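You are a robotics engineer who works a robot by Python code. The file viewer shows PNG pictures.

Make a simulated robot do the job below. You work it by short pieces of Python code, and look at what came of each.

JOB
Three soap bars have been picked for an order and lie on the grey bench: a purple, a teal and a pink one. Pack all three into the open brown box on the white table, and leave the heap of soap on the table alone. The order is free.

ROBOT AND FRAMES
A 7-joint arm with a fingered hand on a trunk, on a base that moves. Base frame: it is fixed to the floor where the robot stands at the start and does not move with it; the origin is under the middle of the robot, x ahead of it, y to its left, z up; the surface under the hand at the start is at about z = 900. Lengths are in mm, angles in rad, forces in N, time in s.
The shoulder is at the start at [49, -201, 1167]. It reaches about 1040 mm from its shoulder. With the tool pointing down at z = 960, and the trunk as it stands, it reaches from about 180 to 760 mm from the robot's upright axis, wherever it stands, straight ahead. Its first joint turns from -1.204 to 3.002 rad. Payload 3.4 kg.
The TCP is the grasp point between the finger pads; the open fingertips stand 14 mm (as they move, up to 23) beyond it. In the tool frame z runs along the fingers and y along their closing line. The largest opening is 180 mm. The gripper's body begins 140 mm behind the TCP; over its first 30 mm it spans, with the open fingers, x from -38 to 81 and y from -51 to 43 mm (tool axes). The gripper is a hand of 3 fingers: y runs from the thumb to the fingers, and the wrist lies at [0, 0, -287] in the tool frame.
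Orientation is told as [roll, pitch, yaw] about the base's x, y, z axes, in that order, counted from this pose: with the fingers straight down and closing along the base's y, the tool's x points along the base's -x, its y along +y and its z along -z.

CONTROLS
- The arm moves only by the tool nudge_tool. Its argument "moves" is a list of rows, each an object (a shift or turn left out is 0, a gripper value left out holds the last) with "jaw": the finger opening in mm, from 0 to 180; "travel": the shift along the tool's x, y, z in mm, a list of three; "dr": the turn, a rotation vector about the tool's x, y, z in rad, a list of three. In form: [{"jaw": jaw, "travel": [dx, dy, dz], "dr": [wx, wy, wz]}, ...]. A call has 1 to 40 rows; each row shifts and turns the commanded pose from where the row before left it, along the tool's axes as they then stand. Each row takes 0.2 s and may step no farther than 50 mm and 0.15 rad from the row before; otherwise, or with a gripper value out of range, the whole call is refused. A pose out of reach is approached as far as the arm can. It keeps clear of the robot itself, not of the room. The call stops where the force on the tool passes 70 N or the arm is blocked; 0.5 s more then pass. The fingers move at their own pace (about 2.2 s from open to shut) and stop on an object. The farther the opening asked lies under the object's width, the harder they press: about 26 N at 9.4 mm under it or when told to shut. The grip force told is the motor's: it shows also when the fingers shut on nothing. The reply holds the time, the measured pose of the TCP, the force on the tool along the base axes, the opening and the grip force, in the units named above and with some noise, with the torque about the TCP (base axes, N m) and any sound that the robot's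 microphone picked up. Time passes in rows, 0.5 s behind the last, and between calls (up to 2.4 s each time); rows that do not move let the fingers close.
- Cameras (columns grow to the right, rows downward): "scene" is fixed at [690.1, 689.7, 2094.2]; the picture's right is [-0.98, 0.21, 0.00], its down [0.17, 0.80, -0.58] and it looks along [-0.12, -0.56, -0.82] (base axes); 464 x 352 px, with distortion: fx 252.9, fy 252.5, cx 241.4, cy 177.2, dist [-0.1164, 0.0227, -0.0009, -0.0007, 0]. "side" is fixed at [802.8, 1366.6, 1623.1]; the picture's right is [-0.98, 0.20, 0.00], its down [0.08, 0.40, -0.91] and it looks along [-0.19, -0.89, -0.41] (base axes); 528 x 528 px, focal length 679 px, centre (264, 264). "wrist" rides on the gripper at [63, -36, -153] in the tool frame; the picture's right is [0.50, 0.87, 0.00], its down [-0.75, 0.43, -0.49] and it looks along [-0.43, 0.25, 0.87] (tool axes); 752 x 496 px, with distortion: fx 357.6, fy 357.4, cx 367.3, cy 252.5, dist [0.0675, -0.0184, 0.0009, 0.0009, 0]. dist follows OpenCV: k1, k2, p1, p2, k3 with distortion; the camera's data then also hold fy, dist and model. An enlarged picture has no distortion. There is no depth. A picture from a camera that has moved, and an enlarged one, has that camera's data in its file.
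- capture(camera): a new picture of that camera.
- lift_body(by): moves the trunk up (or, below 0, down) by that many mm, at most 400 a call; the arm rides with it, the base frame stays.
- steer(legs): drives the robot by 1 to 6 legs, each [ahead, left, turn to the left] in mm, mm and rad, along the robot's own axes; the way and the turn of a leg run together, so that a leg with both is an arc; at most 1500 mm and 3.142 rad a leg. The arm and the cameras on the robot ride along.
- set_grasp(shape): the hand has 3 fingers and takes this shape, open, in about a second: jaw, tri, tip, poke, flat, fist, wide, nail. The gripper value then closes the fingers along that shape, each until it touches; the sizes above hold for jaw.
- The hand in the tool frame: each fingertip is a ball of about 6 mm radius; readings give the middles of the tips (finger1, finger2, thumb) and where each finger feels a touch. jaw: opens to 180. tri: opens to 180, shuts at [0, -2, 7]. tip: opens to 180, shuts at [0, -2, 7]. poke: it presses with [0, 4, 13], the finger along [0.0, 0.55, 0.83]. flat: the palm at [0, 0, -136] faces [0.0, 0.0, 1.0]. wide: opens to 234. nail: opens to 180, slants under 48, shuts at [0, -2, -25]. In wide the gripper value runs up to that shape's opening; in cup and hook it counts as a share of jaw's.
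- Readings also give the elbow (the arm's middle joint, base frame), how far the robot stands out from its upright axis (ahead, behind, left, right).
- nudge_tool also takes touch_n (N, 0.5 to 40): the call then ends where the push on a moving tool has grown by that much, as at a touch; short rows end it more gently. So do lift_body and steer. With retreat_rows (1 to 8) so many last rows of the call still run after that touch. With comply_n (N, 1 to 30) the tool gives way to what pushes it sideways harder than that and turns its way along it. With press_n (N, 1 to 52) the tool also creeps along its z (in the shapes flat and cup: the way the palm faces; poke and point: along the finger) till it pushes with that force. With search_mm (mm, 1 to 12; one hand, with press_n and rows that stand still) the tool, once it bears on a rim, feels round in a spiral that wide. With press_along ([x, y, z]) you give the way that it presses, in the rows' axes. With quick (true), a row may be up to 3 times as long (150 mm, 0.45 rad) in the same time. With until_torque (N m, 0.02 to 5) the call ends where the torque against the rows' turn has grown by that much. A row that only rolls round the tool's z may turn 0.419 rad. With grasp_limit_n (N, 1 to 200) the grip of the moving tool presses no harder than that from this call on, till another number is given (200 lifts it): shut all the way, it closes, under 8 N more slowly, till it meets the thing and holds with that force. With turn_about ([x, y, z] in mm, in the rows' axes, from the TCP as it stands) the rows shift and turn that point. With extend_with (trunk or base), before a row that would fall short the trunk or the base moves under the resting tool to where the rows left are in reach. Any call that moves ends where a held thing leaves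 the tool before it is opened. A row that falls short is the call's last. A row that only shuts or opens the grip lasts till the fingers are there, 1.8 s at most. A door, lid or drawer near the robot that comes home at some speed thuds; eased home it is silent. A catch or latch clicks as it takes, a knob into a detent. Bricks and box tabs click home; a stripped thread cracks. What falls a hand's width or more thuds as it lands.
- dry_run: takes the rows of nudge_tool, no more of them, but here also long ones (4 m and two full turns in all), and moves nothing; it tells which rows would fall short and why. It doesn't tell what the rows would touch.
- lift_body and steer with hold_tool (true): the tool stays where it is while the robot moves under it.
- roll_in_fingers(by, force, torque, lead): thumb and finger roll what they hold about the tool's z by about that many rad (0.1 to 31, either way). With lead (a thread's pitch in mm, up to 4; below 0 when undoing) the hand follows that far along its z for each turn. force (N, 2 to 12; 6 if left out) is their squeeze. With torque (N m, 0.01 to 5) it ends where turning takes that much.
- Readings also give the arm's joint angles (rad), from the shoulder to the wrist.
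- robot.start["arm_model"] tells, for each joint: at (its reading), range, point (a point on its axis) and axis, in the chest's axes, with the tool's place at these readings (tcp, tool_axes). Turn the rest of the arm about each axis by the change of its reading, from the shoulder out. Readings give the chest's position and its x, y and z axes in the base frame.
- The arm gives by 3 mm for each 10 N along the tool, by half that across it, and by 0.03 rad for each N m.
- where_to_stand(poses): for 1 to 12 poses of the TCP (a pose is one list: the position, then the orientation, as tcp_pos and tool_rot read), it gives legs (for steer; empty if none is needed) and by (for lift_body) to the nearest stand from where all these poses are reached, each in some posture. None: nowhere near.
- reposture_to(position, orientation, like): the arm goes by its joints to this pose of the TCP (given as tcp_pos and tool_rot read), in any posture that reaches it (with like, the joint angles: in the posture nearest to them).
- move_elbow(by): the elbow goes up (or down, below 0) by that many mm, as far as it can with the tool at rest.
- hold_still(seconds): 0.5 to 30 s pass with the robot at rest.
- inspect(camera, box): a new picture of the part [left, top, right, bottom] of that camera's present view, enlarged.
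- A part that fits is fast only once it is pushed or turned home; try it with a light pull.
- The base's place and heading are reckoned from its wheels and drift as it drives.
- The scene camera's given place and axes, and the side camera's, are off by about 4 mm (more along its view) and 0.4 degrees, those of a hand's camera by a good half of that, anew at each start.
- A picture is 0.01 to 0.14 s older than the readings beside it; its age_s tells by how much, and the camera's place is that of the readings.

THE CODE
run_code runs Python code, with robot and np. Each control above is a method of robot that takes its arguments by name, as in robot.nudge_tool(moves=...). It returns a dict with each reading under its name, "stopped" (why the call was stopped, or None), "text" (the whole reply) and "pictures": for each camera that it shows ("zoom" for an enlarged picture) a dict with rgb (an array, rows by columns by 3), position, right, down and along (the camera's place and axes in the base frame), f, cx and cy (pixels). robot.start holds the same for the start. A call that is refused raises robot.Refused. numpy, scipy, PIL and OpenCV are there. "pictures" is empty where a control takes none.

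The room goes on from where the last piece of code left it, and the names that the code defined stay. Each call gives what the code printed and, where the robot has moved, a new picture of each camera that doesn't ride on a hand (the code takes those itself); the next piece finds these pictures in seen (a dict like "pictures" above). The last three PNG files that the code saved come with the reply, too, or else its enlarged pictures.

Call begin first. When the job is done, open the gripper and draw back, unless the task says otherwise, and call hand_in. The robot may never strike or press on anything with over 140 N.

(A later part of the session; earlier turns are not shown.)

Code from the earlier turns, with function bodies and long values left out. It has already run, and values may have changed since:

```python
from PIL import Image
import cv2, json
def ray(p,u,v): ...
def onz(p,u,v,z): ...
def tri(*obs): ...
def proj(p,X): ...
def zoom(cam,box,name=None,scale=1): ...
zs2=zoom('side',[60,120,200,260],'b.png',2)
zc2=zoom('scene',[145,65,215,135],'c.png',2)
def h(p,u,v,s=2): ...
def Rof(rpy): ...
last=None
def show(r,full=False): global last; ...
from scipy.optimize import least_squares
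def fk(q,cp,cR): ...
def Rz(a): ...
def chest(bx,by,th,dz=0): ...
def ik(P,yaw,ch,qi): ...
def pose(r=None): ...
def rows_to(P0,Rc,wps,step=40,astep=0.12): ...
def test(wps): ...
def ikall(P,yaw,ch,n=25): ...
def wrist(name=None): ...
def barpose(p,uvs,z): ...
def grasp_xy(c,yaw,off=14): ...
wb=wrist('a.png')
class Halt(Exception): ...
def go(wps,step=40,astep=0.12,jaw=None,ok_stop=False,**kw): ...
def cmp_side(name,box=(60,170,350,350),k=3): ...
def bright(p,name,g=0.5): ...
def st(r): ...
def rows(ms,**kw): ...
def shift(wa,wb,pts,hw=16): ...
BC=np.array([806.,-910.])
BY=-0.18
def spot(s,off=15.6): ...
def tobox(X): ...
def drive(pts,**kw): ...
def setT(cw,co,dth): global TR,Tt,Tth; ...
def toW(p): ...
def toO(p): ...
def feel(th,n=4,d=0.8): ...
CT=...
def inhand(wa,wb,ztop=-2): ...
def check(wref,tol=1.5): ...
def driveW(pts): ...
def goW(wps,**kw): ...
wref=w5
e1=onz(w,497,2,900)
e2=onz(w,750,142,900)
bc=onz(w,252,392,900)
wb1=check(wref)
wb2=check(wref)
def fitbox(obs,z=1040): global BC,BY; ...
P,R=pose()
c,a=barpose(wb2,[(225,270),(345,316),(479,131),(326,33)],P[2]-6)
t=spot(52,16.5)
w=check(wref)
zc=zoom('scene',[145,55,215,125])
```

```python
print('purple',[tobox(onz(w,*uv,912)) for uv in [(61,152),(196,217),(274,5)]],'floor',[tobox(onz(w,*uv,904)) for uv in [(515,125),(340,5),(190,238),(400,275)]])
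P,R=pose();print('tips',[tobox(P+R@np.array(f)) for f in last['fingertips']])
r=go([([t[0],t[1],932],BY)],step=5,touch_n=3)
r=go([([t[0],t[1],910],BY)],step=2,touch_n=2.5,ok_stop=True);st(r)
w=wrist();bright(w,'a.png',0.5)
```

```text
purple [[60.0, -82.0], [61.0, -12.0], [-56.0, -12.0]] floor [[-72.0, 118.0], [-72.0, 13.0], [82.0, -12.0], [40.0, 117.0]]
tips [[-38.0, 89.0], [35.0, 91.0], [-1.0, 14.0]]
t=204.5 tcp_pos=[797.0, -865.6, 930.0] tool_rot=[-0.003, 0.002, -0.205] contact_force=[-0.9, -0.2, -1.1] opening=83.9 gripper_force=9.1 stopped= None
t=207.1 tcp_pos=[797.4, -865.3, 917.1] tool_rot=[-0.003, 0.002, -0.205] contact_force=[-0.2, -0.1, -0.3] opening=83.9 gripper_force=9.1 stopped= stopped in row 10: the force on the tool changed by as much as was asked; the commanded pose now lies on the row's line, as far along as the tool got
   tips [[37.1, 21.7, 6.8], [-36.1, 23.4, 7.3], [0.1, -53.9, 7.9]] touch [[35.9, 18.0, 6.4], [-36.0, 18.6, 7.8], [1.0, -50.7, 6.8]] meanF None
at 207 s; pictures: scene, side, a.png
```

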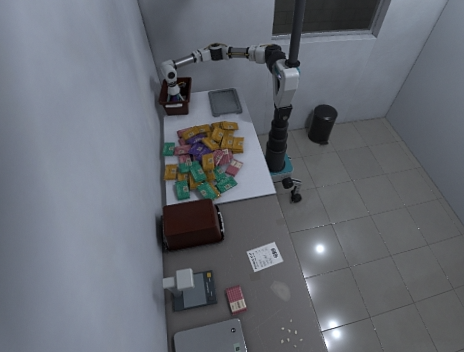

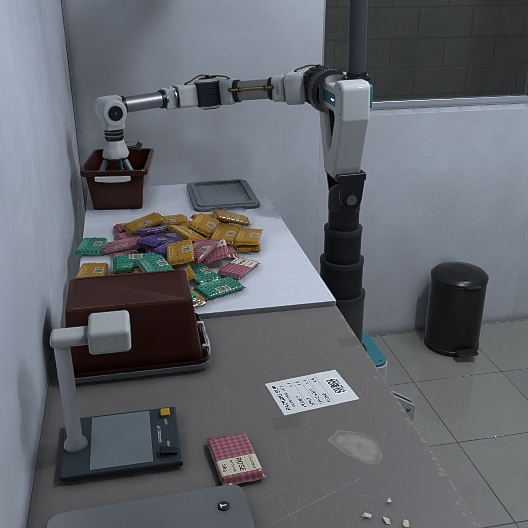

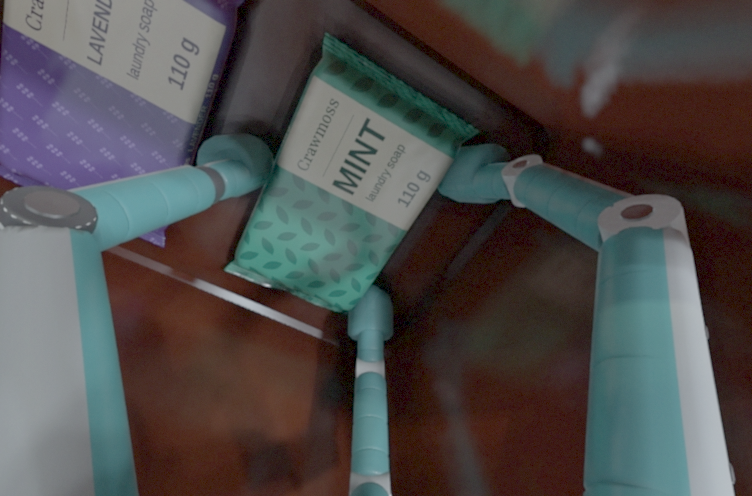

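```python
rows([{'jaw':90},{'jaw':97},{'jaw':103},{},{}])
go([([t[0],t[1],950],BY)],step=6,touch_n=4)
go([([t[0],t[1],1100],BY)],step=25)
t0=spot(0)
go([([t0[0],t0[1],1105],BY)],step=25);rows([{},{}])
wbox=wrist();bright(wbox,'a.png',0.55)
print('box true est',toW(BC),BY+Tth)
```

```text
t=209.1 tcp_pos=[796.5, -867.0, 916.7] tool_rot=[-0.003, 0.002, -0.205] contact_force=[-0.1, 0.4, 0.5] opening=102.3 gripper_force=0.0 stopped= None
   tips [[49.8, 28.9, 7.6], [-50.7, 29.2, 6.4], [-0.1, -57.9, 6.8]] touch [None, [-51.1, 31.5, 14.3], None] meanF [-0.01, 0.02, 0.7]
t=210.9 tcp_pos=[795.8, -865.9, 951.6] tool_rot=[-0.005, 0.002, -0.205] contact_force=[-0.2, -0.2, 0.0] opening=101.9 gripper_force=0.1 stopped= None
t=212.7 tcp_pos=[795.0, -867.3, 1099.2] tool_rot=[0.004, -0.002, -0.209] contact_force=[-0.2, 0.0, 0.7] opening=101.8 gripper_force=0.0 stopped= None
t=213.8 tcp_pos=[786.3, -918.5, 1104.7] tool_rot=[0.006, -0.002, -0.209] contact_force=[0.6, -1.2, -1.1] opening=101.8 gripper_force=0.1 stopped= None
t=214.2 tcp_pos=[786.0, -918.6, 1105.1] tool_rot=[0.004, -0.002, -0.209] contact_force=[0.4, -0.5, 1.3] opening=101.8 gripper_force=0.0 stopped= None
   tips [[49.8, 28.9, 7.6], [-50.0, 29.2, 6.6], [-0.1, -57.9, 6.8]] touch None meanF [0.13, 0.48, 0.06]
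box true est [ 818.122 -890.859] -0.15697646262844106
at 214 s; pictures: scene, side, a.png
```

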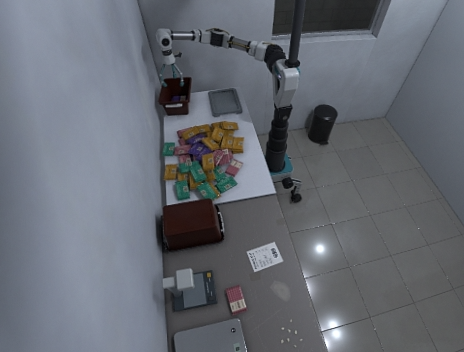

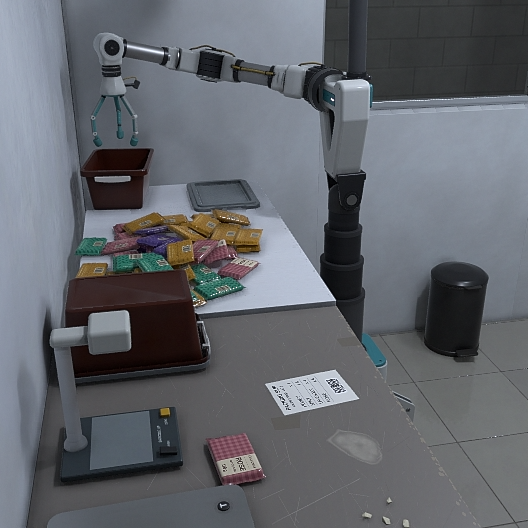

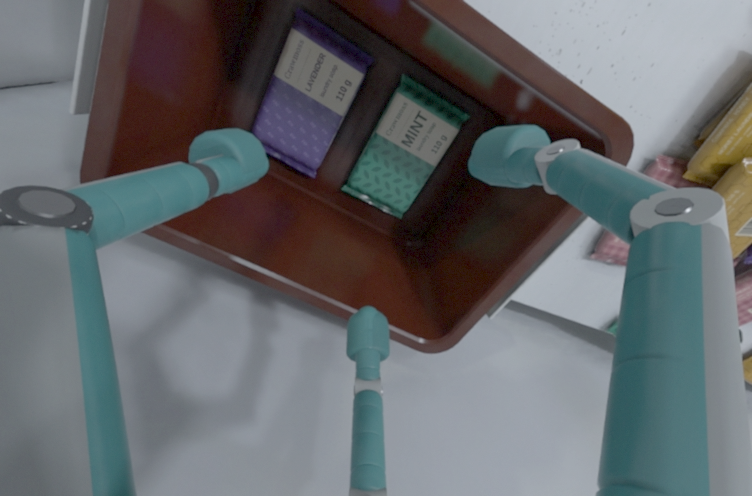

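```python
for uv in ([(250,143),(315,178),(374,58),(298,8)],[(341,189),(402,218),(470,117),(403,73)]):
    c,a=barpose(wbox,uv,912);print(tobox(c),a-BY)
goW([([620,-750,1110],0.0)],step=30,jaw=124)
driveW([(-35,-570,0),(-35,600,0)])
goW([([560,480,1080],1.0),([620,500,1020],1.672)],step=30)
rows([{},{}])
print(last['joint angles'])
wl=wrist('a.png')
```

```text
corners [[824.3, -1020.4], [838.1, -954.8], [722.8, -931.9], [709.5, -999.2]] centre [ 773.7 -976.6  912. ] len 117.1 w 67.0 68.6 ang -0.19
[0.0, -44.0] 0.017545043153275236
corners [[841.1, -927.3], [852.0, -857.5], [740.3, -834.6], [725.7, -904.8]] centre [ 789.8 -881.   912. ] len 115.8 w 70.6 71.7 ang -0.198
[-4.0, 53.0] 0.009501495510954278
t=216.5 tcp_pos=[592.5, -784.4, 1107.6] tool_rot=[-0.003, -0.001, -0.049] contact_force=[0.2, 0.2, 0.1] opening=122.0 gripper_force=0.1 stopped= None
t=219.6 tcp_pos=[409.9, -777.9, 1108.8] tool_rot=[-0.002, 0.003, -0.061] contact_force=[-0.4, -0.5, 0.6] opening=122.0 gripper_force=0.1 stopped= None
 base [-61.5, -567.8, -0.054]
  true est [ -43. -568.] -0.004
t=226.6 tcp_pos=[477.9, 403.5, 1108.4] tool_rot=[-0.001, 0.002, -0.053] contact_force=[0.5, 0.3, 0.3] opening=122.0 gripper_force=0.1 stopped= None
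 base [6.0, 613.4, -0.053]
  true est [-35. 615.] -0.003
t=230.1 tcp_pos=[653.4, 465.8, 1020.5] tool_rot=[0.001, 0.006, 1.622] contact_force=[-0.8, 0.1, 1.7] opening=122.0 gripper_force=0.1 stopped= None
t=230.6 tcp_pos=[653.7, 465.7, 1020.2] tool_rot=[0.0, 0.006, 1.622] contact_force=[-0.4, 1.0, 0.0] opening=122.0 gripper_force=0.0 stopped= None
   tips [[58.7, 34.2, 7.1], [-58.5, 34.1, 7.1], [0.1, -67.9, 6.6]] touch None meanF [-0.54, -0.43, 0.0]
[1.585, 0.461, -1.45, 1.103, -1.639, 1.676, 0.536]
at 231 s; pictures: scene, side, a.png
```

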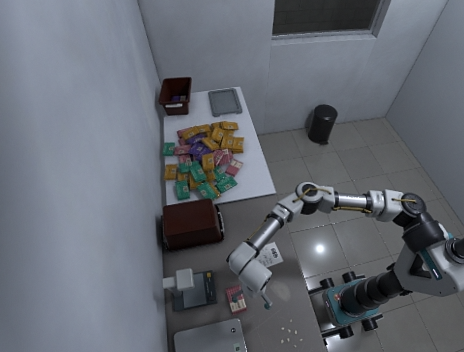

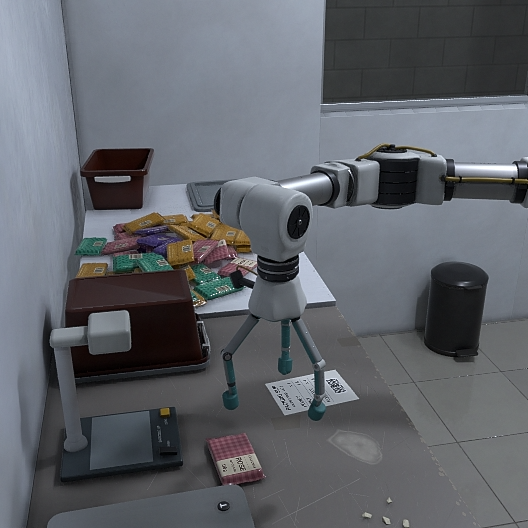

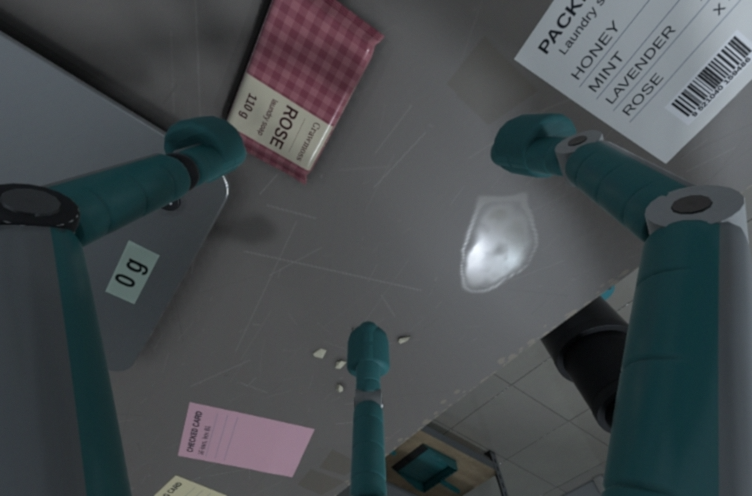

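```python
def fitT(Wp,Op):
    Wp=np.array(Wp,float);Op=np.array([o[:2] for o in Op])
    s=least_squares(lambda x:(Op@Rz(x[2])[:2,:2].T+x[:2]-Wp).ravel(),[0,0,0])
    setT(s.x[:2],[0,0],s.x[2]);print('T',s.x.round(3),'res',s.fun.round(1),'base true',toW(last['robot x, y, heading']).round(),last['robot x, y, heading'][2]+Tth)
fitT([(633,561),(644.6,446.9),(419.3,384.2),(565.4,402.8)],[onz(wl,305,184,897),onz(wl,384,38,897),onz(wl,667,163,888.5),onz(wl,515,58,888.5)])
g=grasp_xy([673,507.2],1.672,14.5)
goW([([g[0],g[1],955],1.672)],step=20);rows([{},{}])
print(last['joint angles'])
wl=wrist('a.png'); zl=zoom('wrist',[180,10,540,310],'b.png')
```

```text
T [-10.783   3.611   0.073] res [ 1.5  0.8  0.6  0.6 -2.4 -1.4  0.3  0.1] base true [-50. 616.] 0.02045180838545154
t=232.3 tcp_pos=[705.6, 453.2, 957.1] tool_rot=[-0.001, -0.001, 1.598] contact_force=[0.6, 0.1, 0.3] opening=122.0 gripper_force=0.1 stopped= None
t=232.7 tcp_pos=[705.1, 453.3, 956.9] tool_rot=[0.002, -0.004, 1.598] contact_force=[0.9, -0.1, -0.5] opening=122.0 gripper_force=0.1 stopped= None
   tips [[58.7, 34.2, 7.1], [-58.5, 34.1, 7.1], [0.1, -67.9, 6.6]] touch None meanF [0.0, -0.11, -0.18]
[1.513, 0.361, -1.47, 0.822, -1.676, 1.573, 0.375]
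at 233 s; pictures: scene, side, a.png, b.png
```

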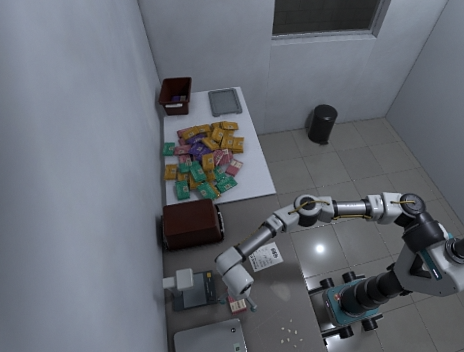

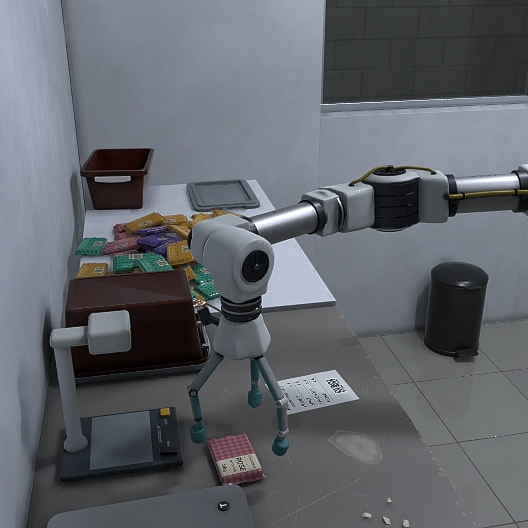

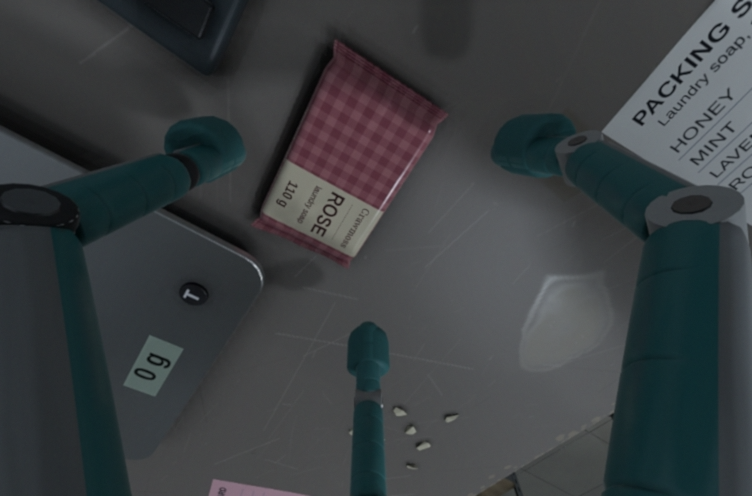

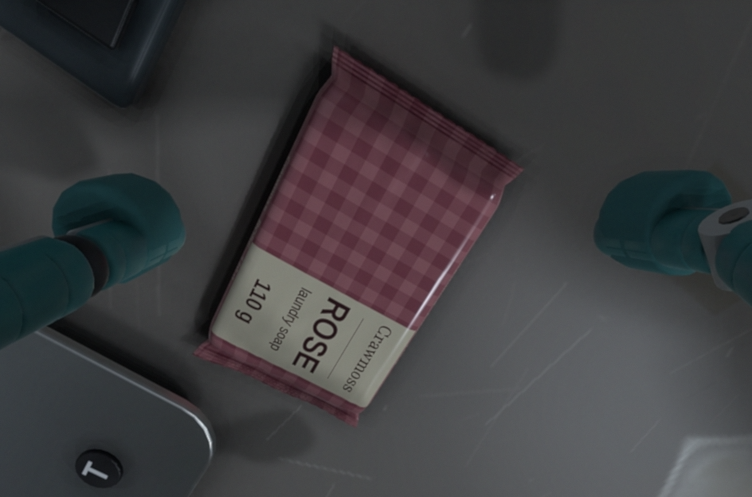

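```python
c,ang=barpose(zl,[(194,352),(357,427),(524,168),(335,45)],897)
g=grasp_xy(c,ang,14.5);print(g,'scanner corner',onz(wl,210,74,895).round(),'scale',onz(wl,262,275,910).round())
go([([g[0],g[1],925],ang)],step=10,jaw=116)
go([([g[0],g[1],909],ang)],step=4,touch_n=3)
rows([{'jaw':110},{'jaw':104},{'jaw':98},{},{}],grasp_limit_n=9)
P,R=pose()
rows([{'travel':[0,0,(P[2]-904)/4]}]*4+[{},{},{}])
wrist('a.png');zoom('side',[180,390,300,510],'b.png')
```

```text
corners [[753.6, 515.0], [682.7, 511.6], [686.8, 394.8], [757.2, 396.9]] centre [720.1 454.6 897. ] len 117.5 w 71.0 70.4 ang 1.603
[705.601 454.101] scanner corner [805. 446. 895.] scale [733. 539. 910.]
t=234.1 tcp_pos=[706.2, 452.6, 923.3] tool_rot=[0.003, -0.005, 1.6] contact_force=[0.9, -1.2, 0.7] opening=115.9 gripper_force=0.0 stopped= None
t=235.3 tcp_pos=[705.7, 453.5, 907.8] tool_rot=[0.0, 0.006, 1.609] contact_force=[0.1, 0.2, -0.9] opening=115.9 gripper_force=0.1 stopped= None
t=236.7 tcp_pos=[705.6, 453.7, 907.8] tool_rot=[-0.002, 0.005, 1.608] contact_force=[0.6, -0.8, 0.9] opening=98.5 gripper_force=0.1 stopped= None
   tips [[48.0, 27.8, 7.1], [-48.2, 27.2, 8.2], [1.0, -55.8, 6.7]] touch None meanF [-0.01, -0.07, 0.11]
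t=238.2 tcp_pos=[705.5, 455.4, 905.4] tool_rot=[-0.002, 0.005, 1.608] contact_force=[0.7, -0.3, -0.3] opening=98.5 gripper_force=0.1 stopped= None
   tips [[48.0, 27.8, 7.1], [-48.5, 27.8, 8.4], [1.0, -55.8, 6.7]] touch None meanF [0.17, 0.05, -0.24]
at 238 s; pictures: scene, side, a.png, b.png
```

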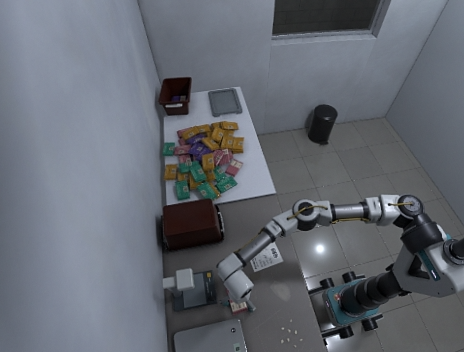

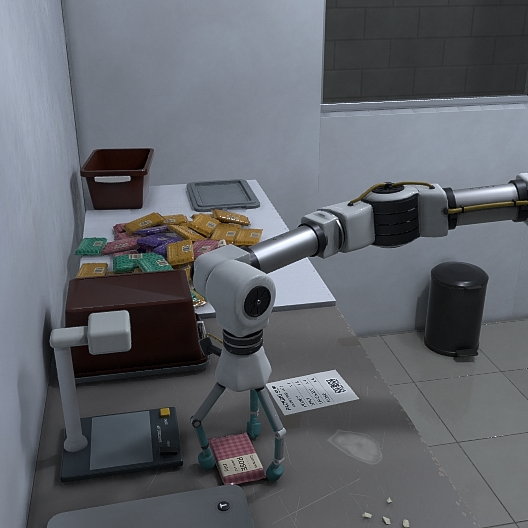

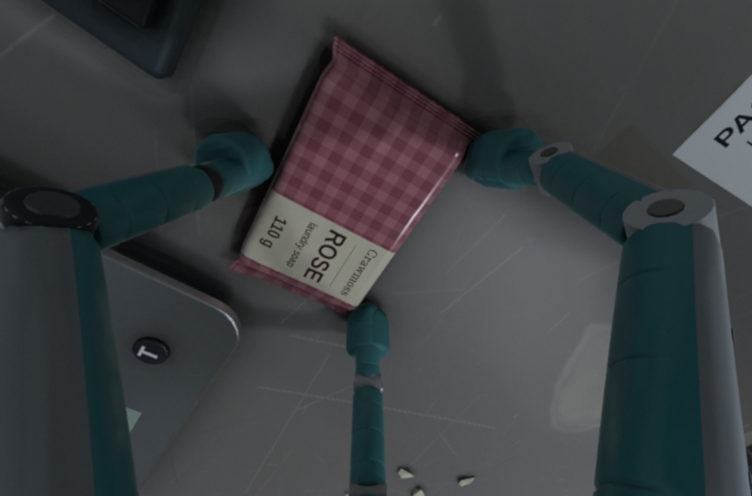

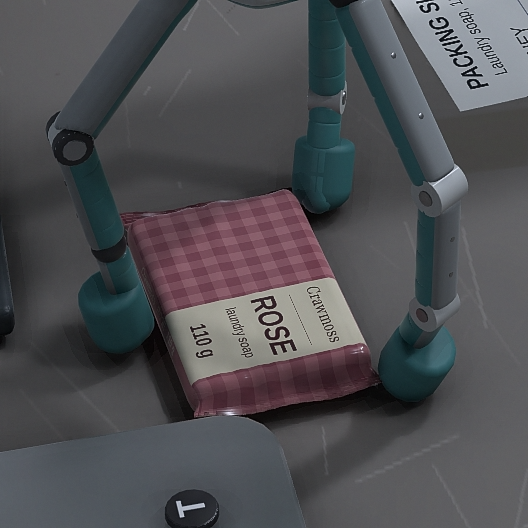

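```python
feel(0.5,n=6)
rows([{'jaw':92},{},{},{}])
rows([{'jaw':86},{},{},{}])
feel(2.0,n=4,d=1.0)
rows([{'jaw':79},{},{},{}],grasp_limit_n=9)
rows([{'travel':[0,0,-2.5]}]*4+[{},{},{}])
w1=wrist()
r=robot.hold_still(seconds=4);show(r);st(r)
w2=wrist();inhand(w1,w2)
for k in range(2):
    rows([{'travel':[0,0,-15]},{},{'travel':[0,0,15]},{},{'travel':[0,20,0]},{},{'travel':[0,-20,0]},{'travel':[20,0,0]},{'travel':[-20,0,0]},{},{}])
    w3=wrist('a.png');inhand(w1,w3)
zoom('side',[180,390,300,510],'b.png')
```

```text
t=239.1 tcp_pos=[705.5, 455.4, 905.5] tool_rot=[-0.002, 0.005, 1.608] contact_force=[0.0, -0.6, -0.1] opening=98.5 gripper_force=0.1 stopped= None
   tips [[48.0, 27.8, 7.1], [-48.5, 27.8, 8.4], [1.0, -55.8, 6.7]] touch None meanF [0.14, -0.21, 0.0]
t=240.0 tcp_pos=[704.8, 455.0, 904.2] tool_rot=[-0.002, 0.005, 1.608] contact_force=[0.4, -0.2, 0.9] opening=98.5 gripper_force=0.1 stopped= None
   tips [[48.0, 27.8, 7.1], [-48.0, 27.0, 8.4], [1.0, -55.8, 6.7]] touch [None, [-50.0, 27.6, 15.4], None] meanF [-0.15, 0.08, 0.1]
t=241.0 tcp_pos=[705.3, 455.2, 903.9] tool_rot=[-0.002, 0.005, 1.608] contact_force=[0.1, -0.2, 0.3] opening=98.0 gripper_force=0.2 stopped= None
   tips [[48.0, 27.8, 7.1], [-48.5, 28.1, 7.5], [1.0, -55.8, 6.7]] touch None meanF [-0.46, -0.11, 0.46]
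t=241.9 tcp_pos=[705.6, 453.6, 903.8] tool_rot=[0.0, 0.002, 1.608] contact_force=[0.3, 0.6, 2.9] opening=97.9 gripper_force=0.0 stopped= None
   tips [[48.0, 27.8, 7.1], [-48.6, 27.4, 7.0], [1.0, -55.8, 6.7]] touch [None, [-49.7, 28.0, 14.1], None] meanF [0.15, 0.22, 2.57]
t=243.6 tcp_pos=[705.3, 453.8, 903.3] tool_rot=[0.0, 0.002, 1.608] contact_force=[-0.5, 1.4, 1.9] opening=86.5 gripper_force=2.6 stopped= None
   tips [[38.6, 25.1, 7.4], [-39.7, 25.3, 7.3], [-0.2, -53.2, 6.9]] touch [[39.3, 21.1, 7.6], [-40.9, 22.0, 10.3], [0.2, -48.2, 7.4]] meanF [0.03, 0.06, 2.82]
t=245.1 tcp_pos=[704.2, 452.6, 900.6] tool_rot=[-0.001, 0.004, 1.609] contact_force=[-0.3, -1.5, 2.9] opening=86.8 gripper_force=1.4 stopped= None
   tips [[39.4, 24.2, 6.6], [-36.7, 24.0, 7.4], [-0.3, -55.1, 6.8]] touch [[38.3, 19.2, 6.2], [-38.2, 20.8, 11.2], [0.2, -50.2, 6.9]] meanF [-0.24, -0.1, 2.37]
t=246.1 tcp_pos=[703.8, 452.7, 900.4] tool_rot=[0.0, 0.003, 1.608] contact_force=[0.7, -1.0, 2.5] opening=87.0 gripper_force=2.1 stopped= None
   tips [[39.3, 23.0, 7.7], [-37.6, 24.4, 6.5], [-0.3, -55.1, 6.8]] touch [[40.5, 18.7, 8.3], [-38.6, 20.4, 10.8], [-0.3, -49.5, 7.3]] meanF [0.43, -0.87, 3.11]
t=247.2 tcp_pos=[703.7, 455.0, 901.8] tool_rot=[0.003, 0.004, 1.609] contact_force=[-1.8, 0.0, 4.9] opening=84.2 gripper_force=9.1 stopped= None
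   tips [[37.8, 23.1, 7.7], [-35.6, 22.9, 6.6], [0.2, -53.6, 6.7]] touch [[37.4, 19.4, 7.8], [-37.1, 18.0, 9.0], [0.4, -49.6, 7.0]] meanF [-0.82, -0.61, 3.3]
t=249.1 tcp_pos=[704.2, 454.2, 911.0] tool_rot=[-0.001, 0.006, 1.606] contact_force=[-0.2, 0.2, -2.5] opening=81.8 gripper_force=7.6 stopped= None
   tips [[34.8, 21.9, 6.8], [-33.1, 22.8, 5.9], [-0.1, -55.0, 7.2]] touch [[33.8, 17.4, 7.5], [-32.7, 18.3, 6.4], [0.0, -51.4, 7.6]] meanF [-0.15, -0.23, -1.08]
t=253.1 tcp_pos=[704.1, 454.2, 910.9] tool_rot=[-0.001, 0.006, 1.606] contact_force=[-0.4, 0.3, -1.3] opening=82.4 gripper_force=8.5 stopped= None
   tips [[34.0, 21.3, 5.3], [-33.0, 21.9, 5.2], [-0.1, -55.0, 7.2]] touch [[35.2, 16.1, 6.5], [-32.7, 18.2, 6.0], [0.3, -52.4, 5.4]] meanF [-0.01, 0.04, -0.93]
in-hand move mm [ 0.05 -0.72  0.03] deg [ 0.31  0.21 -0.05] res 0.11 64
t=255.5 tcp_pos=[705.3, 453.8, 911.8] tool_rot=[-0.001, 0.008, 1.608] contact_force=[-0.9, -0.1, -0.5] opening=82.4 gripper_force=8.8 stopped= None
   tips [[34.0, 21.3, 5.3], [-33.0, 21.9, 5.2], [-0.1, -55.0, 7.2]] touch [[34.1, 16.6, 6.2], [-32.8, 18.5, 6.1], [-0.8, -52.5, 6.3]] meanF [-0.27, -0.26, -1.38]
in-hand move mm [ 0.02 -0.71  0.24] deg [0.71 0.27 0.03] res 0.39 64
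t=258.1 tcp_pos=[704.9, 453.8, 910.0] tool_rot=[-0.003, 0.008, 1.608] contact_force=[-0.2, 0.7, -1.0] opening=82.4 gripper_force=9.3 stopped= None
   tips [[34.0, 21.3, 5.3], [-33.0, 21.9, 5.2], [-0.1, -55.0, 7.2]] touch [[34.0, 15.9, 5.5], [-32.6, 18.1, 6.6], [-0.2, -52.0, 6.2]] meanF [0.12, -0.01, -1.24]
in-hand move mm [ 0.16 -0.85  0.02] deg [ 0.29  0.06 -0.11] res 0.07 64
at 258 s; pictures: scene, side, a.png, b.png
```

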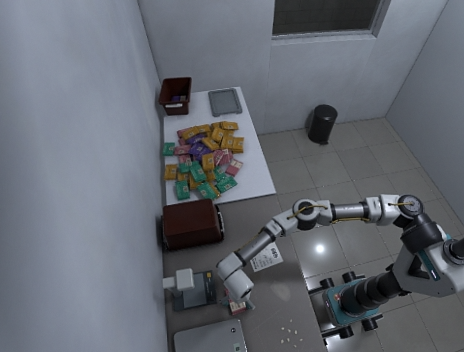

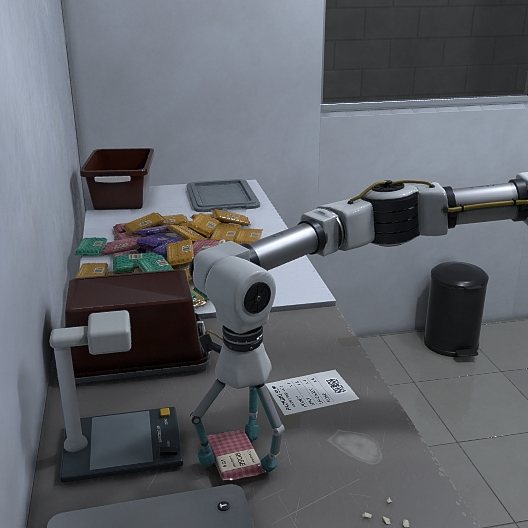

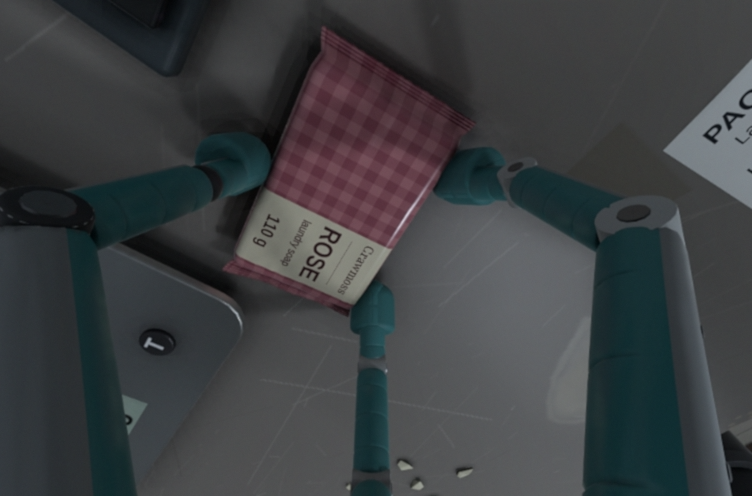

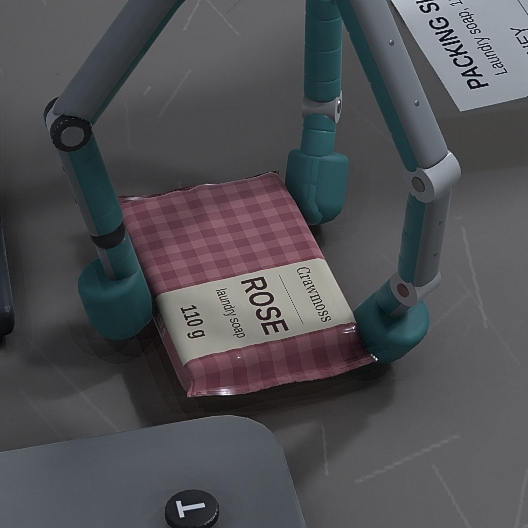

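```python
barpose(CT,[(221,270),(349,316),(475,125),(323,26)],6)
barpose(CT,[(225,267),(345,321),(475,137),(327,39)],6)
barpose(CT,[(234,266),(351,319),(481,139),(335,41)],6)
r=robot.hold_still(seconds=8);show(r);st(r)
wref=wrist();inhand(w3,wref)
P,R=pose()
go([([P[0],P[1],945],last['tool_rot'][2])],step=6);check(wref);st(last)
```

```text
corners [[-62.0, -51.9], [-56.0, 20.5], [61.0, 17.4], [60.3, -53.4]] centre [  0.8 -16.9   6. ] len 119.7 w 72.6 70.8 ang 3.122
corners [[-59.2, -50.8], [-60.4, 20.2], [57.1, 20.4], [57.5, -50.3]] centre [ -1.2 -15.1   6. ] len 117.1 w 71.0 70.8 ang -3.139
corners [[-56.4, -47.0], [-57.4, 22.5], [57.7, 23.2], [58.4, -47.5]] centre [  0.6 -12.2   6. ] len 115.0 w 69.5 70.6 ang -3.141
t=266.1 tcp_pos=[704.8, 454.0, 909.9] tool_rot=[-0.001, 0.006, 1.605] contact_force=[0.2, 0.7, -1.5] opening=82.4 gripper_force=8.9 stopped= None
   tips [[34.0, 21.3, 5.3], [-33.0, 21.9, 5.2], [-0.1, -55.0, 7.2]] touch [[34.0, 15.6, 5.7], [-33.0, 18.0, 6.2], [-0.1, -51.3, 6.3]] meanF [0.06, 0.11, -1.23]
in-hand move mm [-0.03 -0.04 -0.04] deg [-0.26  0.31 -0.13] res 0.11 75
t=267.8 tcp_pos=[704.8, 454.8, 945.5] tool_rot=[-0.004, -0.003, 1.607] contact_force=[-0.2, 0.3, -0.9] opening=82.4 gripper_force=8.5 stopped= None
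in-hand move mm [0.   0.   0.01] deg [-0.02 -0.02  0.01] res 0.02 74
   tips [[34.0, 21.3, 5.3], [-31.5, 22.4, 5.9], [-0.1, -55.0, 7.2]] touch [[34.4, 16.3, 5.9], [-32.6, 18.6, 6.1], [0.0, -52.4, 6.1]] meanF None
at 268 s; pictures: scene, side
```

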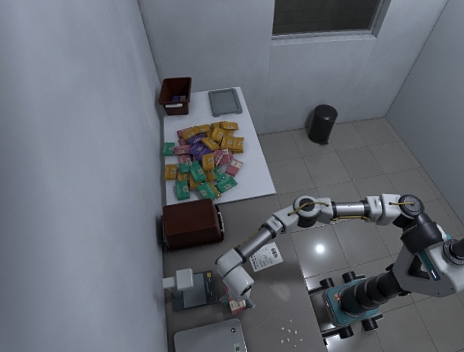

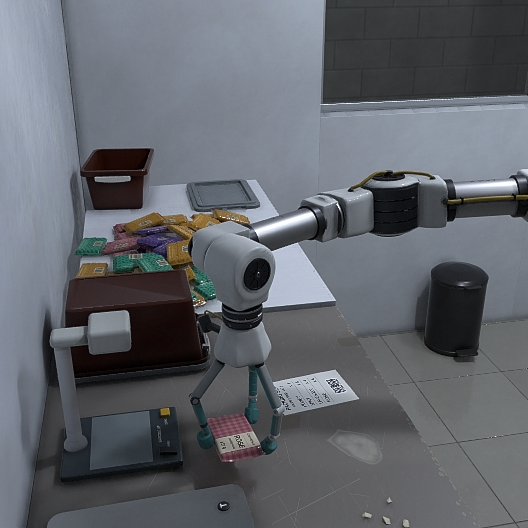

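```python
goW([([560,490,965],1.3)],step=10,astep=0.05);check(wref)
goW([([440,450,990],-0.1)],step=10,astep=0.06);check(wref)
goW([([430,440,1035],-0.1)],step=10);check(wref)
driveW([(-40,200,0)]);check(wref)
driveW([(-30,-560,0)]);w=check(wref)
Image.fromarray(w['rgb']).save('a.png')
```

```text
t=270.6 tcp_pos=[604.8, 444.6, 966.0] tool_rot=[0.004, 0.001, 1.225] contact_force=[-0.2, 0.0, -0.8] opening=82.4 gripper_force=9.4 stopped= None
in-hand move mm [ 0.12 -0.03 -0.13] deg [-0.24 -0.2   0.1 ] res 0.15 74
t=275.9 tcp_pos=[483.3, 409.9, 988.9] tool_rot=[-0.003, -0.001, -0.173] contact_force=[0.1, 0.3, -1.1] opening=82.4 gripper_force=9.4 stopped= None
in-hand move mm [ 0.87 -0.27 -2.04] deg [-0.2   1.45 -0.08] res 0.22 74
Traceback (most recent call last):
  File "code52", line 3, in <module>
    goW([([440,450,990],-0.1)],step=10,astep=0.06);check(wref)
                                                   ~~~~~^^^^^^
  File "code41", line 4, in check
    if np.linalg.norm(x[:3])>tol: raise Halt()
                                  ^^^^^^^^^^^^
Halt
at 276 s; pictures: scene, side
```

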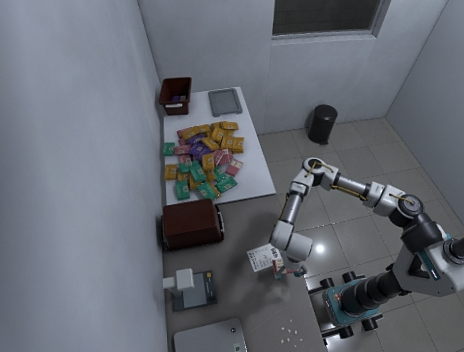

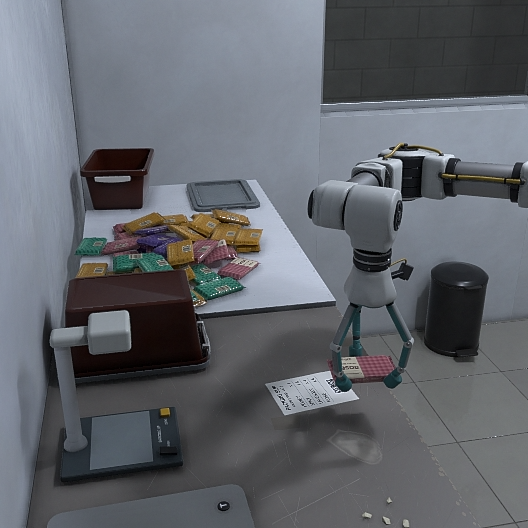

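```python
r=robot.hold_still(seconds=2);show(r);st(r)
w=wrist()
im=np.hstack([wref['rgb'][10:350,190:550],w['rgb'][10:350,190:550]])
Image.fromarray(im).resize((1440,680),Image.BICUBIC).save('a.png')
inhand(wref,w)
zoom('side',[310,310,430,430],'b.png')
```

```text
t=277.9 tcp_pos=[483.2, 409.7, 989.0] tool_rot=[-0.004, 0.001, -0.175] contact_force=[0.0, 0.3, -1.2] opening=82.4 gripper_force=8.7 stopped= None
   tips [[35.6, 20.9, 6.1], [-31.5, 22.4, 5.9], [-0.1, -55.0, 7.2]] touch [[33.8, 16.6, 4.9], [-31.5, 18.0, 5.8], [0.5, -51.7, 6.1]] meanF [0.01, -0.09, -1.04]
in-hand move mm [ 0.95 -0.26 -2.15] deg [-0.07  1.29  0.03] res 0.21 74
at 278 s; pictures: scene, side, a.png, b.png
```

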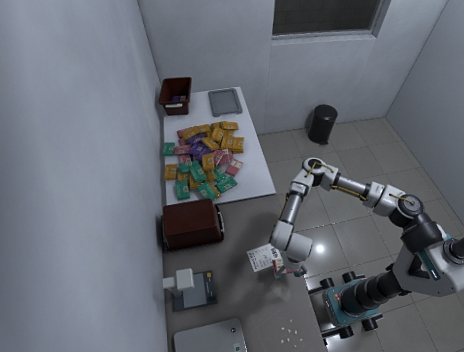

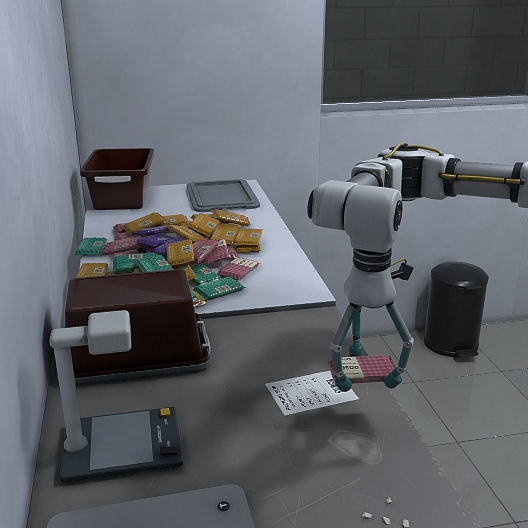

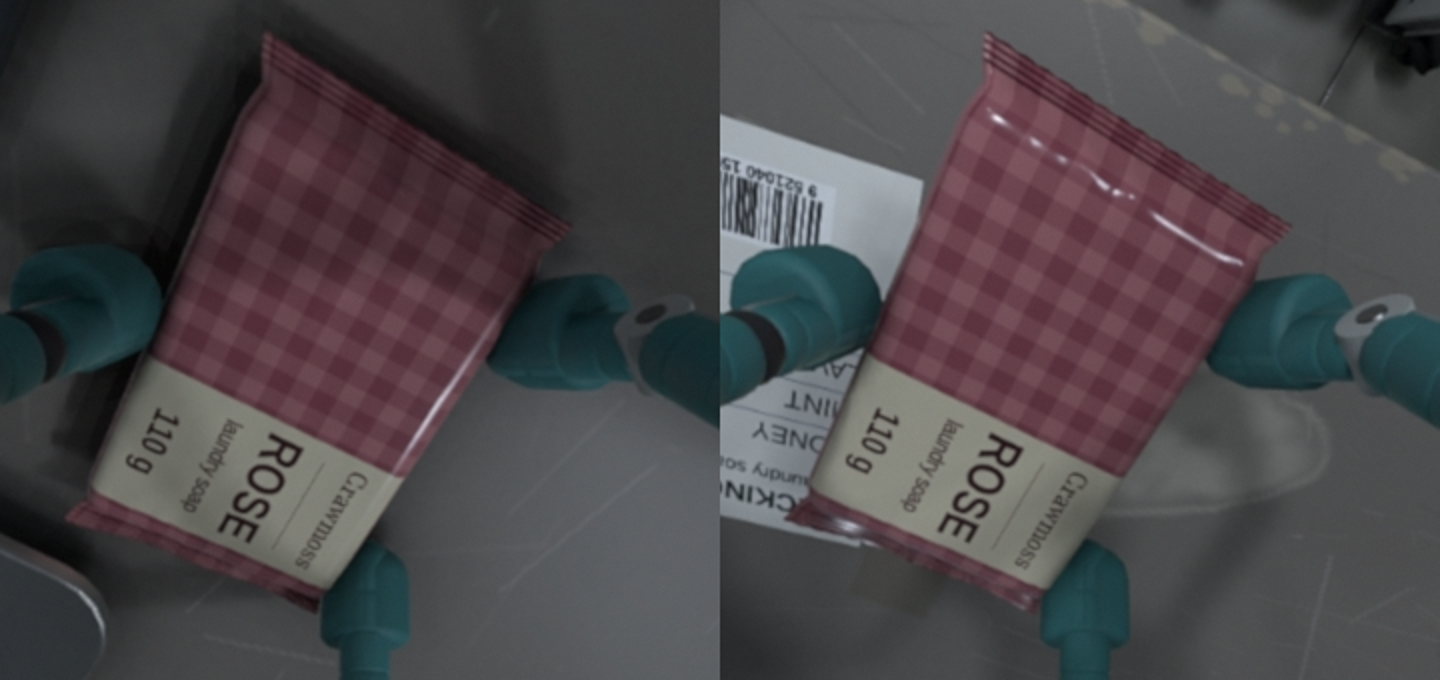

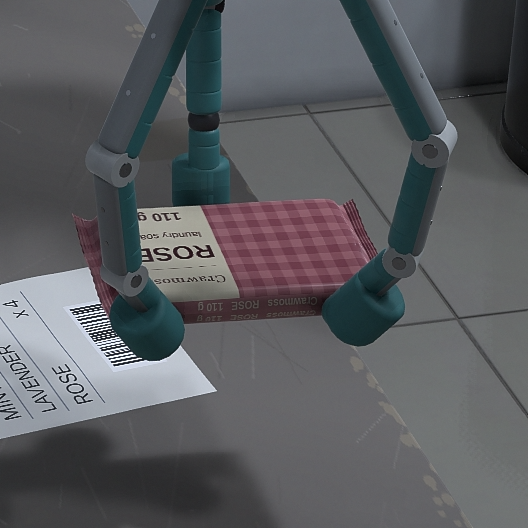

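```python
def hp(p):
    g=np.log(cv2.cvtColor(p['rgb'],cv2.COLOR_RGB2GRAY).astype(np.float32)+5)
    d=cv2.GaussianBlur(g,(0,0),0.8)-cv2.GaussianBlur(g,(0,0),5)
    d=np.clip(128+d*300,0,255).astype(np.uint8);return {'rgb':np.dstack([d]*3)}
def check(wref,tol=1.5):
    w=wrist();x=inhand(hp(wref),hp(w))
    if np.linalg.norm(x[:3])>tol: raise Halt()
    return w
check(wref)
goW([([435,440,1035],-0.1)],step=10);check(wref)
driveW([(-40,200,0)]);check(wref)
driveW([(-30,-560,0)]);w=check(wref)
Image.fromarray(w['rgb']).save('a.png')
```

```text
in-hand move mm [ 0.12 -0.02 -0.18] deg [-0.07  0.09  0.12] res 0.06 98
t=279.4 tcp_pos=[473.2, 404.4, 1034.7] tool_rot=[0.004, -0.002, -0.174] contact_force=[-0.1, -0.7, -1.3] opening=82.4 gripper_force=8.6 stopped= None
in-hand move mm [ 0.14 -0.02 -0.21] deg [-0.07  0.09  0.12] res 0.06 98
t=284.0 tcp_pos=[438.4, -27.3, 1034.2] tool_rot=[-0.001, -0.002, -0.205] contact_force=[0.5, 1.3, -1.1] opening=82.4 gripper_force=9.0 stopped= None
 base [-21.3, 192.5, -0.085]
  true est [-46. 194.] -0.012
in-hand move mm [ 0.13 -0.01 -0.17] deg [0.01 0.04 0.14] res 0.05 98
t=289.3 tcp_pos=[401.6, -783.4, 1036.3] tool_rot=[0.001, -0.002, -0.206] contact_force=[0.2, 0.1, -1.8] opening=82.4 gripper_force=8.5 stopped= None
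 base [-57.6, -561.6, -0.085]
  true est [ -27. -561.] -0.012
in-hand move mm [ 0.15 -0.01 -0.22] deg [-0.03  0.11  0.16] res 0.06 98
at 289 s; pictures: scene, side, a.png
```

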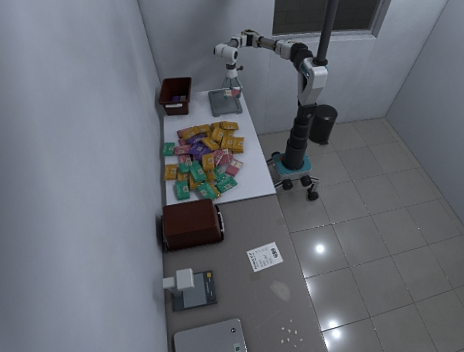

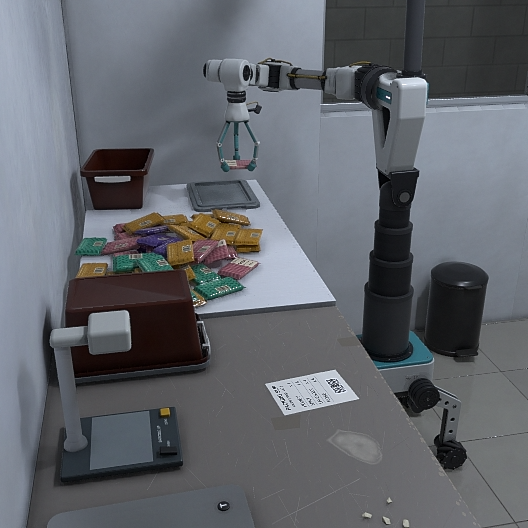

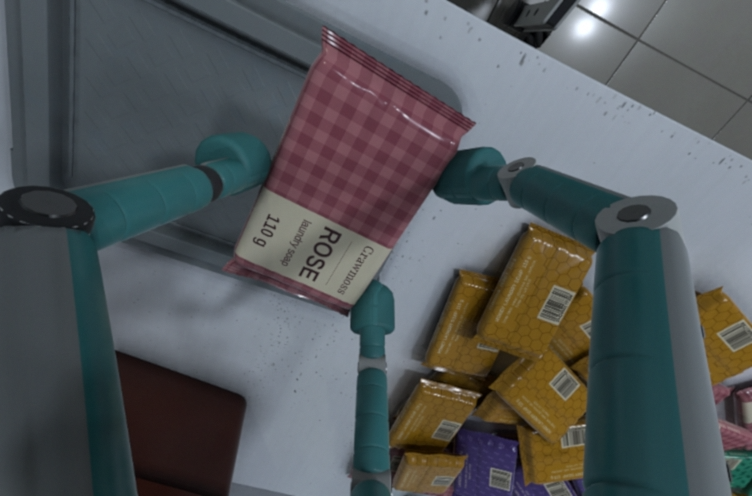

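```python
e1=onz(w,450,2,900);e2=onz(w,750,160,900);bc=onz(w,247,397,900)
print(toW(e1),toW(e2),toW(bc))
d=e2-e1;a_true=np.arctan2(224.1,4.7);dth=a_true-np.arctan2(d[1],d[0]);print('dth',dth,'was',Tth)
assert abs(dth-Tth)<0.05 and np.linalg.norm(toW(bc)-[763.5,-762])<40
setT([763.5,-762],bc,dth);print('base true',toW(last['robot x, y, heading']))
P,R=pose()
goW([(list(toW(P))+[1100],-0.12)],step=12);check(wref)
driveW([(135,-570,0)]);check(wref)
goW([([700,-850,1100],-0.155)],step=18,astep=0.05);wb1=check(wref)
goW([([820,-870,1097],-0.155)],step=15);rows([{},{}]);wb2=check(wref)
bright(wb1,'a.png',0.6);bright(wb2,'b.png',0.6)
```

```text
[ 336.161 -734.378] [ 341.765 -470.977] [ 764.759 -770.221]
dth 0.07375738097606432 was 0.07345180838545154
base true [ -28.337 -552.723]
t=291.1 tcp_pos=[402.2, -782.2, 1099.0] tool_rot=[0.003, 0.0, -0.201] contact_force=[0.8, 0.5, -0.9] opening=82.4 gripper_force=8.9 stopped= None
in-hand move mm [ 0.13 -0.   -0.17] deg [0.03 0.04 0.17] res 0.06 98
t=294.1 tcp_pos=[565.3, -807.6, 1099.5] tool_rot=[0.003, -0.001, -0.189] contact_force=[0.3, 0.1, -0.8] opening=82.2 gripper_force=8.9 stopped= None
 base [101.9, -588.4, -0.073]
  true est [ 133. -568.] 0.001
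in-hand move mm [ 0.15  0.   -0.19] deg [0.   0.05 0.17] res 0.07 98
t=296.4 tcp_pos=[647.0, -911.4, 1099.4] tool_rot=[0.001, -0.005, -0.226] contact_force=[-0.3, 0.8, -2.0] opening=82.2 gripper_force=8.7 stopped= None
in-hand move mm [ 0.02  0.05 -0.13] deg [0.16 0.13 0.28] res 0.06 98
t=298.9 tcp_pos=[766.4, -939.4, 1096.8] tool_rot=[-0.003, 0.003, -0.226] contact_force=[-0.1, 0.1, -0.7] opening=82.2 gripper_force=9.0 stopped= None
t=299.3 tcp_pos=[766.4, -939.3, 1096.8] tool_rot=[-0.004, 0.002, -0.226] contact_force=[-0.5, 0.0, -0.9] opening=82.2 gripper_force=8.9 stopped= None
   tips [[35.6, 20.9, 6.1], [-33.2, 22.2, 6.3], [-0.1, -55.0, 7.2]] touch [[33.8, 17.3, 6.0], [-33.0, 17.8, 6.0], [-0.2, -51.9, 5.6]] meanF [0.11, 0.04, -1.26]
in-hand move mm [-0.04  0.07 -0.08] deg [0.2  0.03 0.3 ] res 0.05 98
at 299 s; pictures: scene, side, a.png, b.png
```

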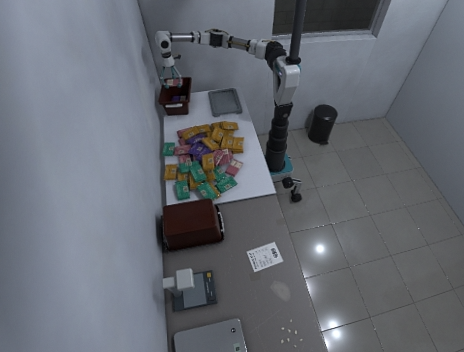

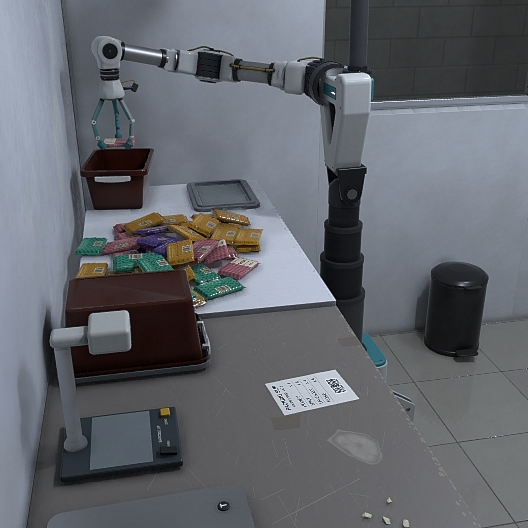

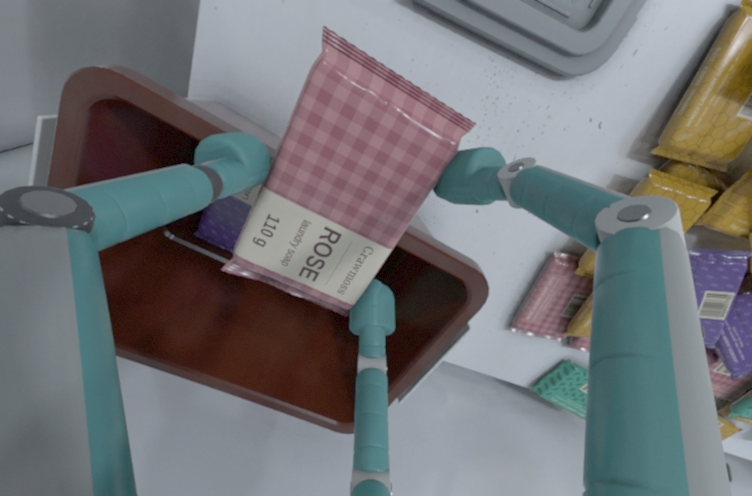

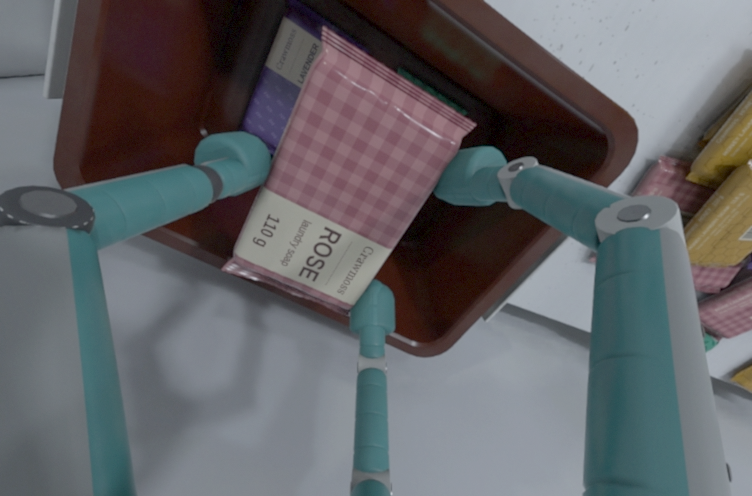

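```python
fitbox([(wb2,(430,364),(103,141)),(wb2,(649,132),(-103,141)),(wb2,(48,185),(100,-140)),(wb1,(497,285),(-103,141)),(wb1,(71,59),(-100,-140))])
print('purple corner',tobox(onz(wb2,289,0,912)),tobox(onz(wb1,195,235,912)))
t=spot(-44,16.5);print(t)
go([([t[0],t[1],1085],BY)],step=12)
go([([t[0],t[1],975],BY)],step=8,touch_n=4)
rows([{},{}])
w=wrist();inhand(hp(wref),hp(w));bright(w,'a.png',0.5)
P,R=pose();print(tobox(P))
zc=zoom('scene',[145,55,215,125]);bright(zc,'c.png',0.6)
```

```text
box [ 757.7 -962.2] -0.238 res [-0.7 -0.5  0.7  1.6  1.9 -0.7 -0.2  0.8 -1.7 -1.2]
purple corner [-57.0, -82.0] [59.0, -82.0]
[ 751.203 -988.935]
t=300.9 tcp_pos=[749.5, -990.8, 1084.6] tool_rot=[0.0, 0.004, -0.244] contact_force=[0.0, -0.6, -0.2] opening=82.2 gripper_force=8.1 stopped= None
t=305.9 tcp_pos=[752.0, -986.2, 976.6] tool_rot=[0.002, 0.001, -0.238] contact_force=[1.1, -0.9, -1.2] opening=82.2 gripper_force=8.8 stopped= None
t=306.4 tcp_pos=[751.9, -986.3, 976.6] tool_rot=[0.002, 0.001, -0.238] contact_force=[0.4, 0.3, -1.3] opening=82.2 gripper_force=9.5 stopped= None
   tips [[35.6, 20.9, 6.1], [-33.2, 22.2, 6.3], [-0.1, -55.0, 7.2]] touch [[34.0, 16.9, 6.1], [-32.0, 18.3, 6.0], [-0.3, -52.2, 6.4]] meanF [-0.1, 0.12, -0.93]
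in-hand move mm [ 0.    0.06 -0.15] deg [0.25 0.02 0.3 ] res 0.07 98
[0.0, -25.0]
at 306 s; pictures: scene, side, a.png, c.png
```

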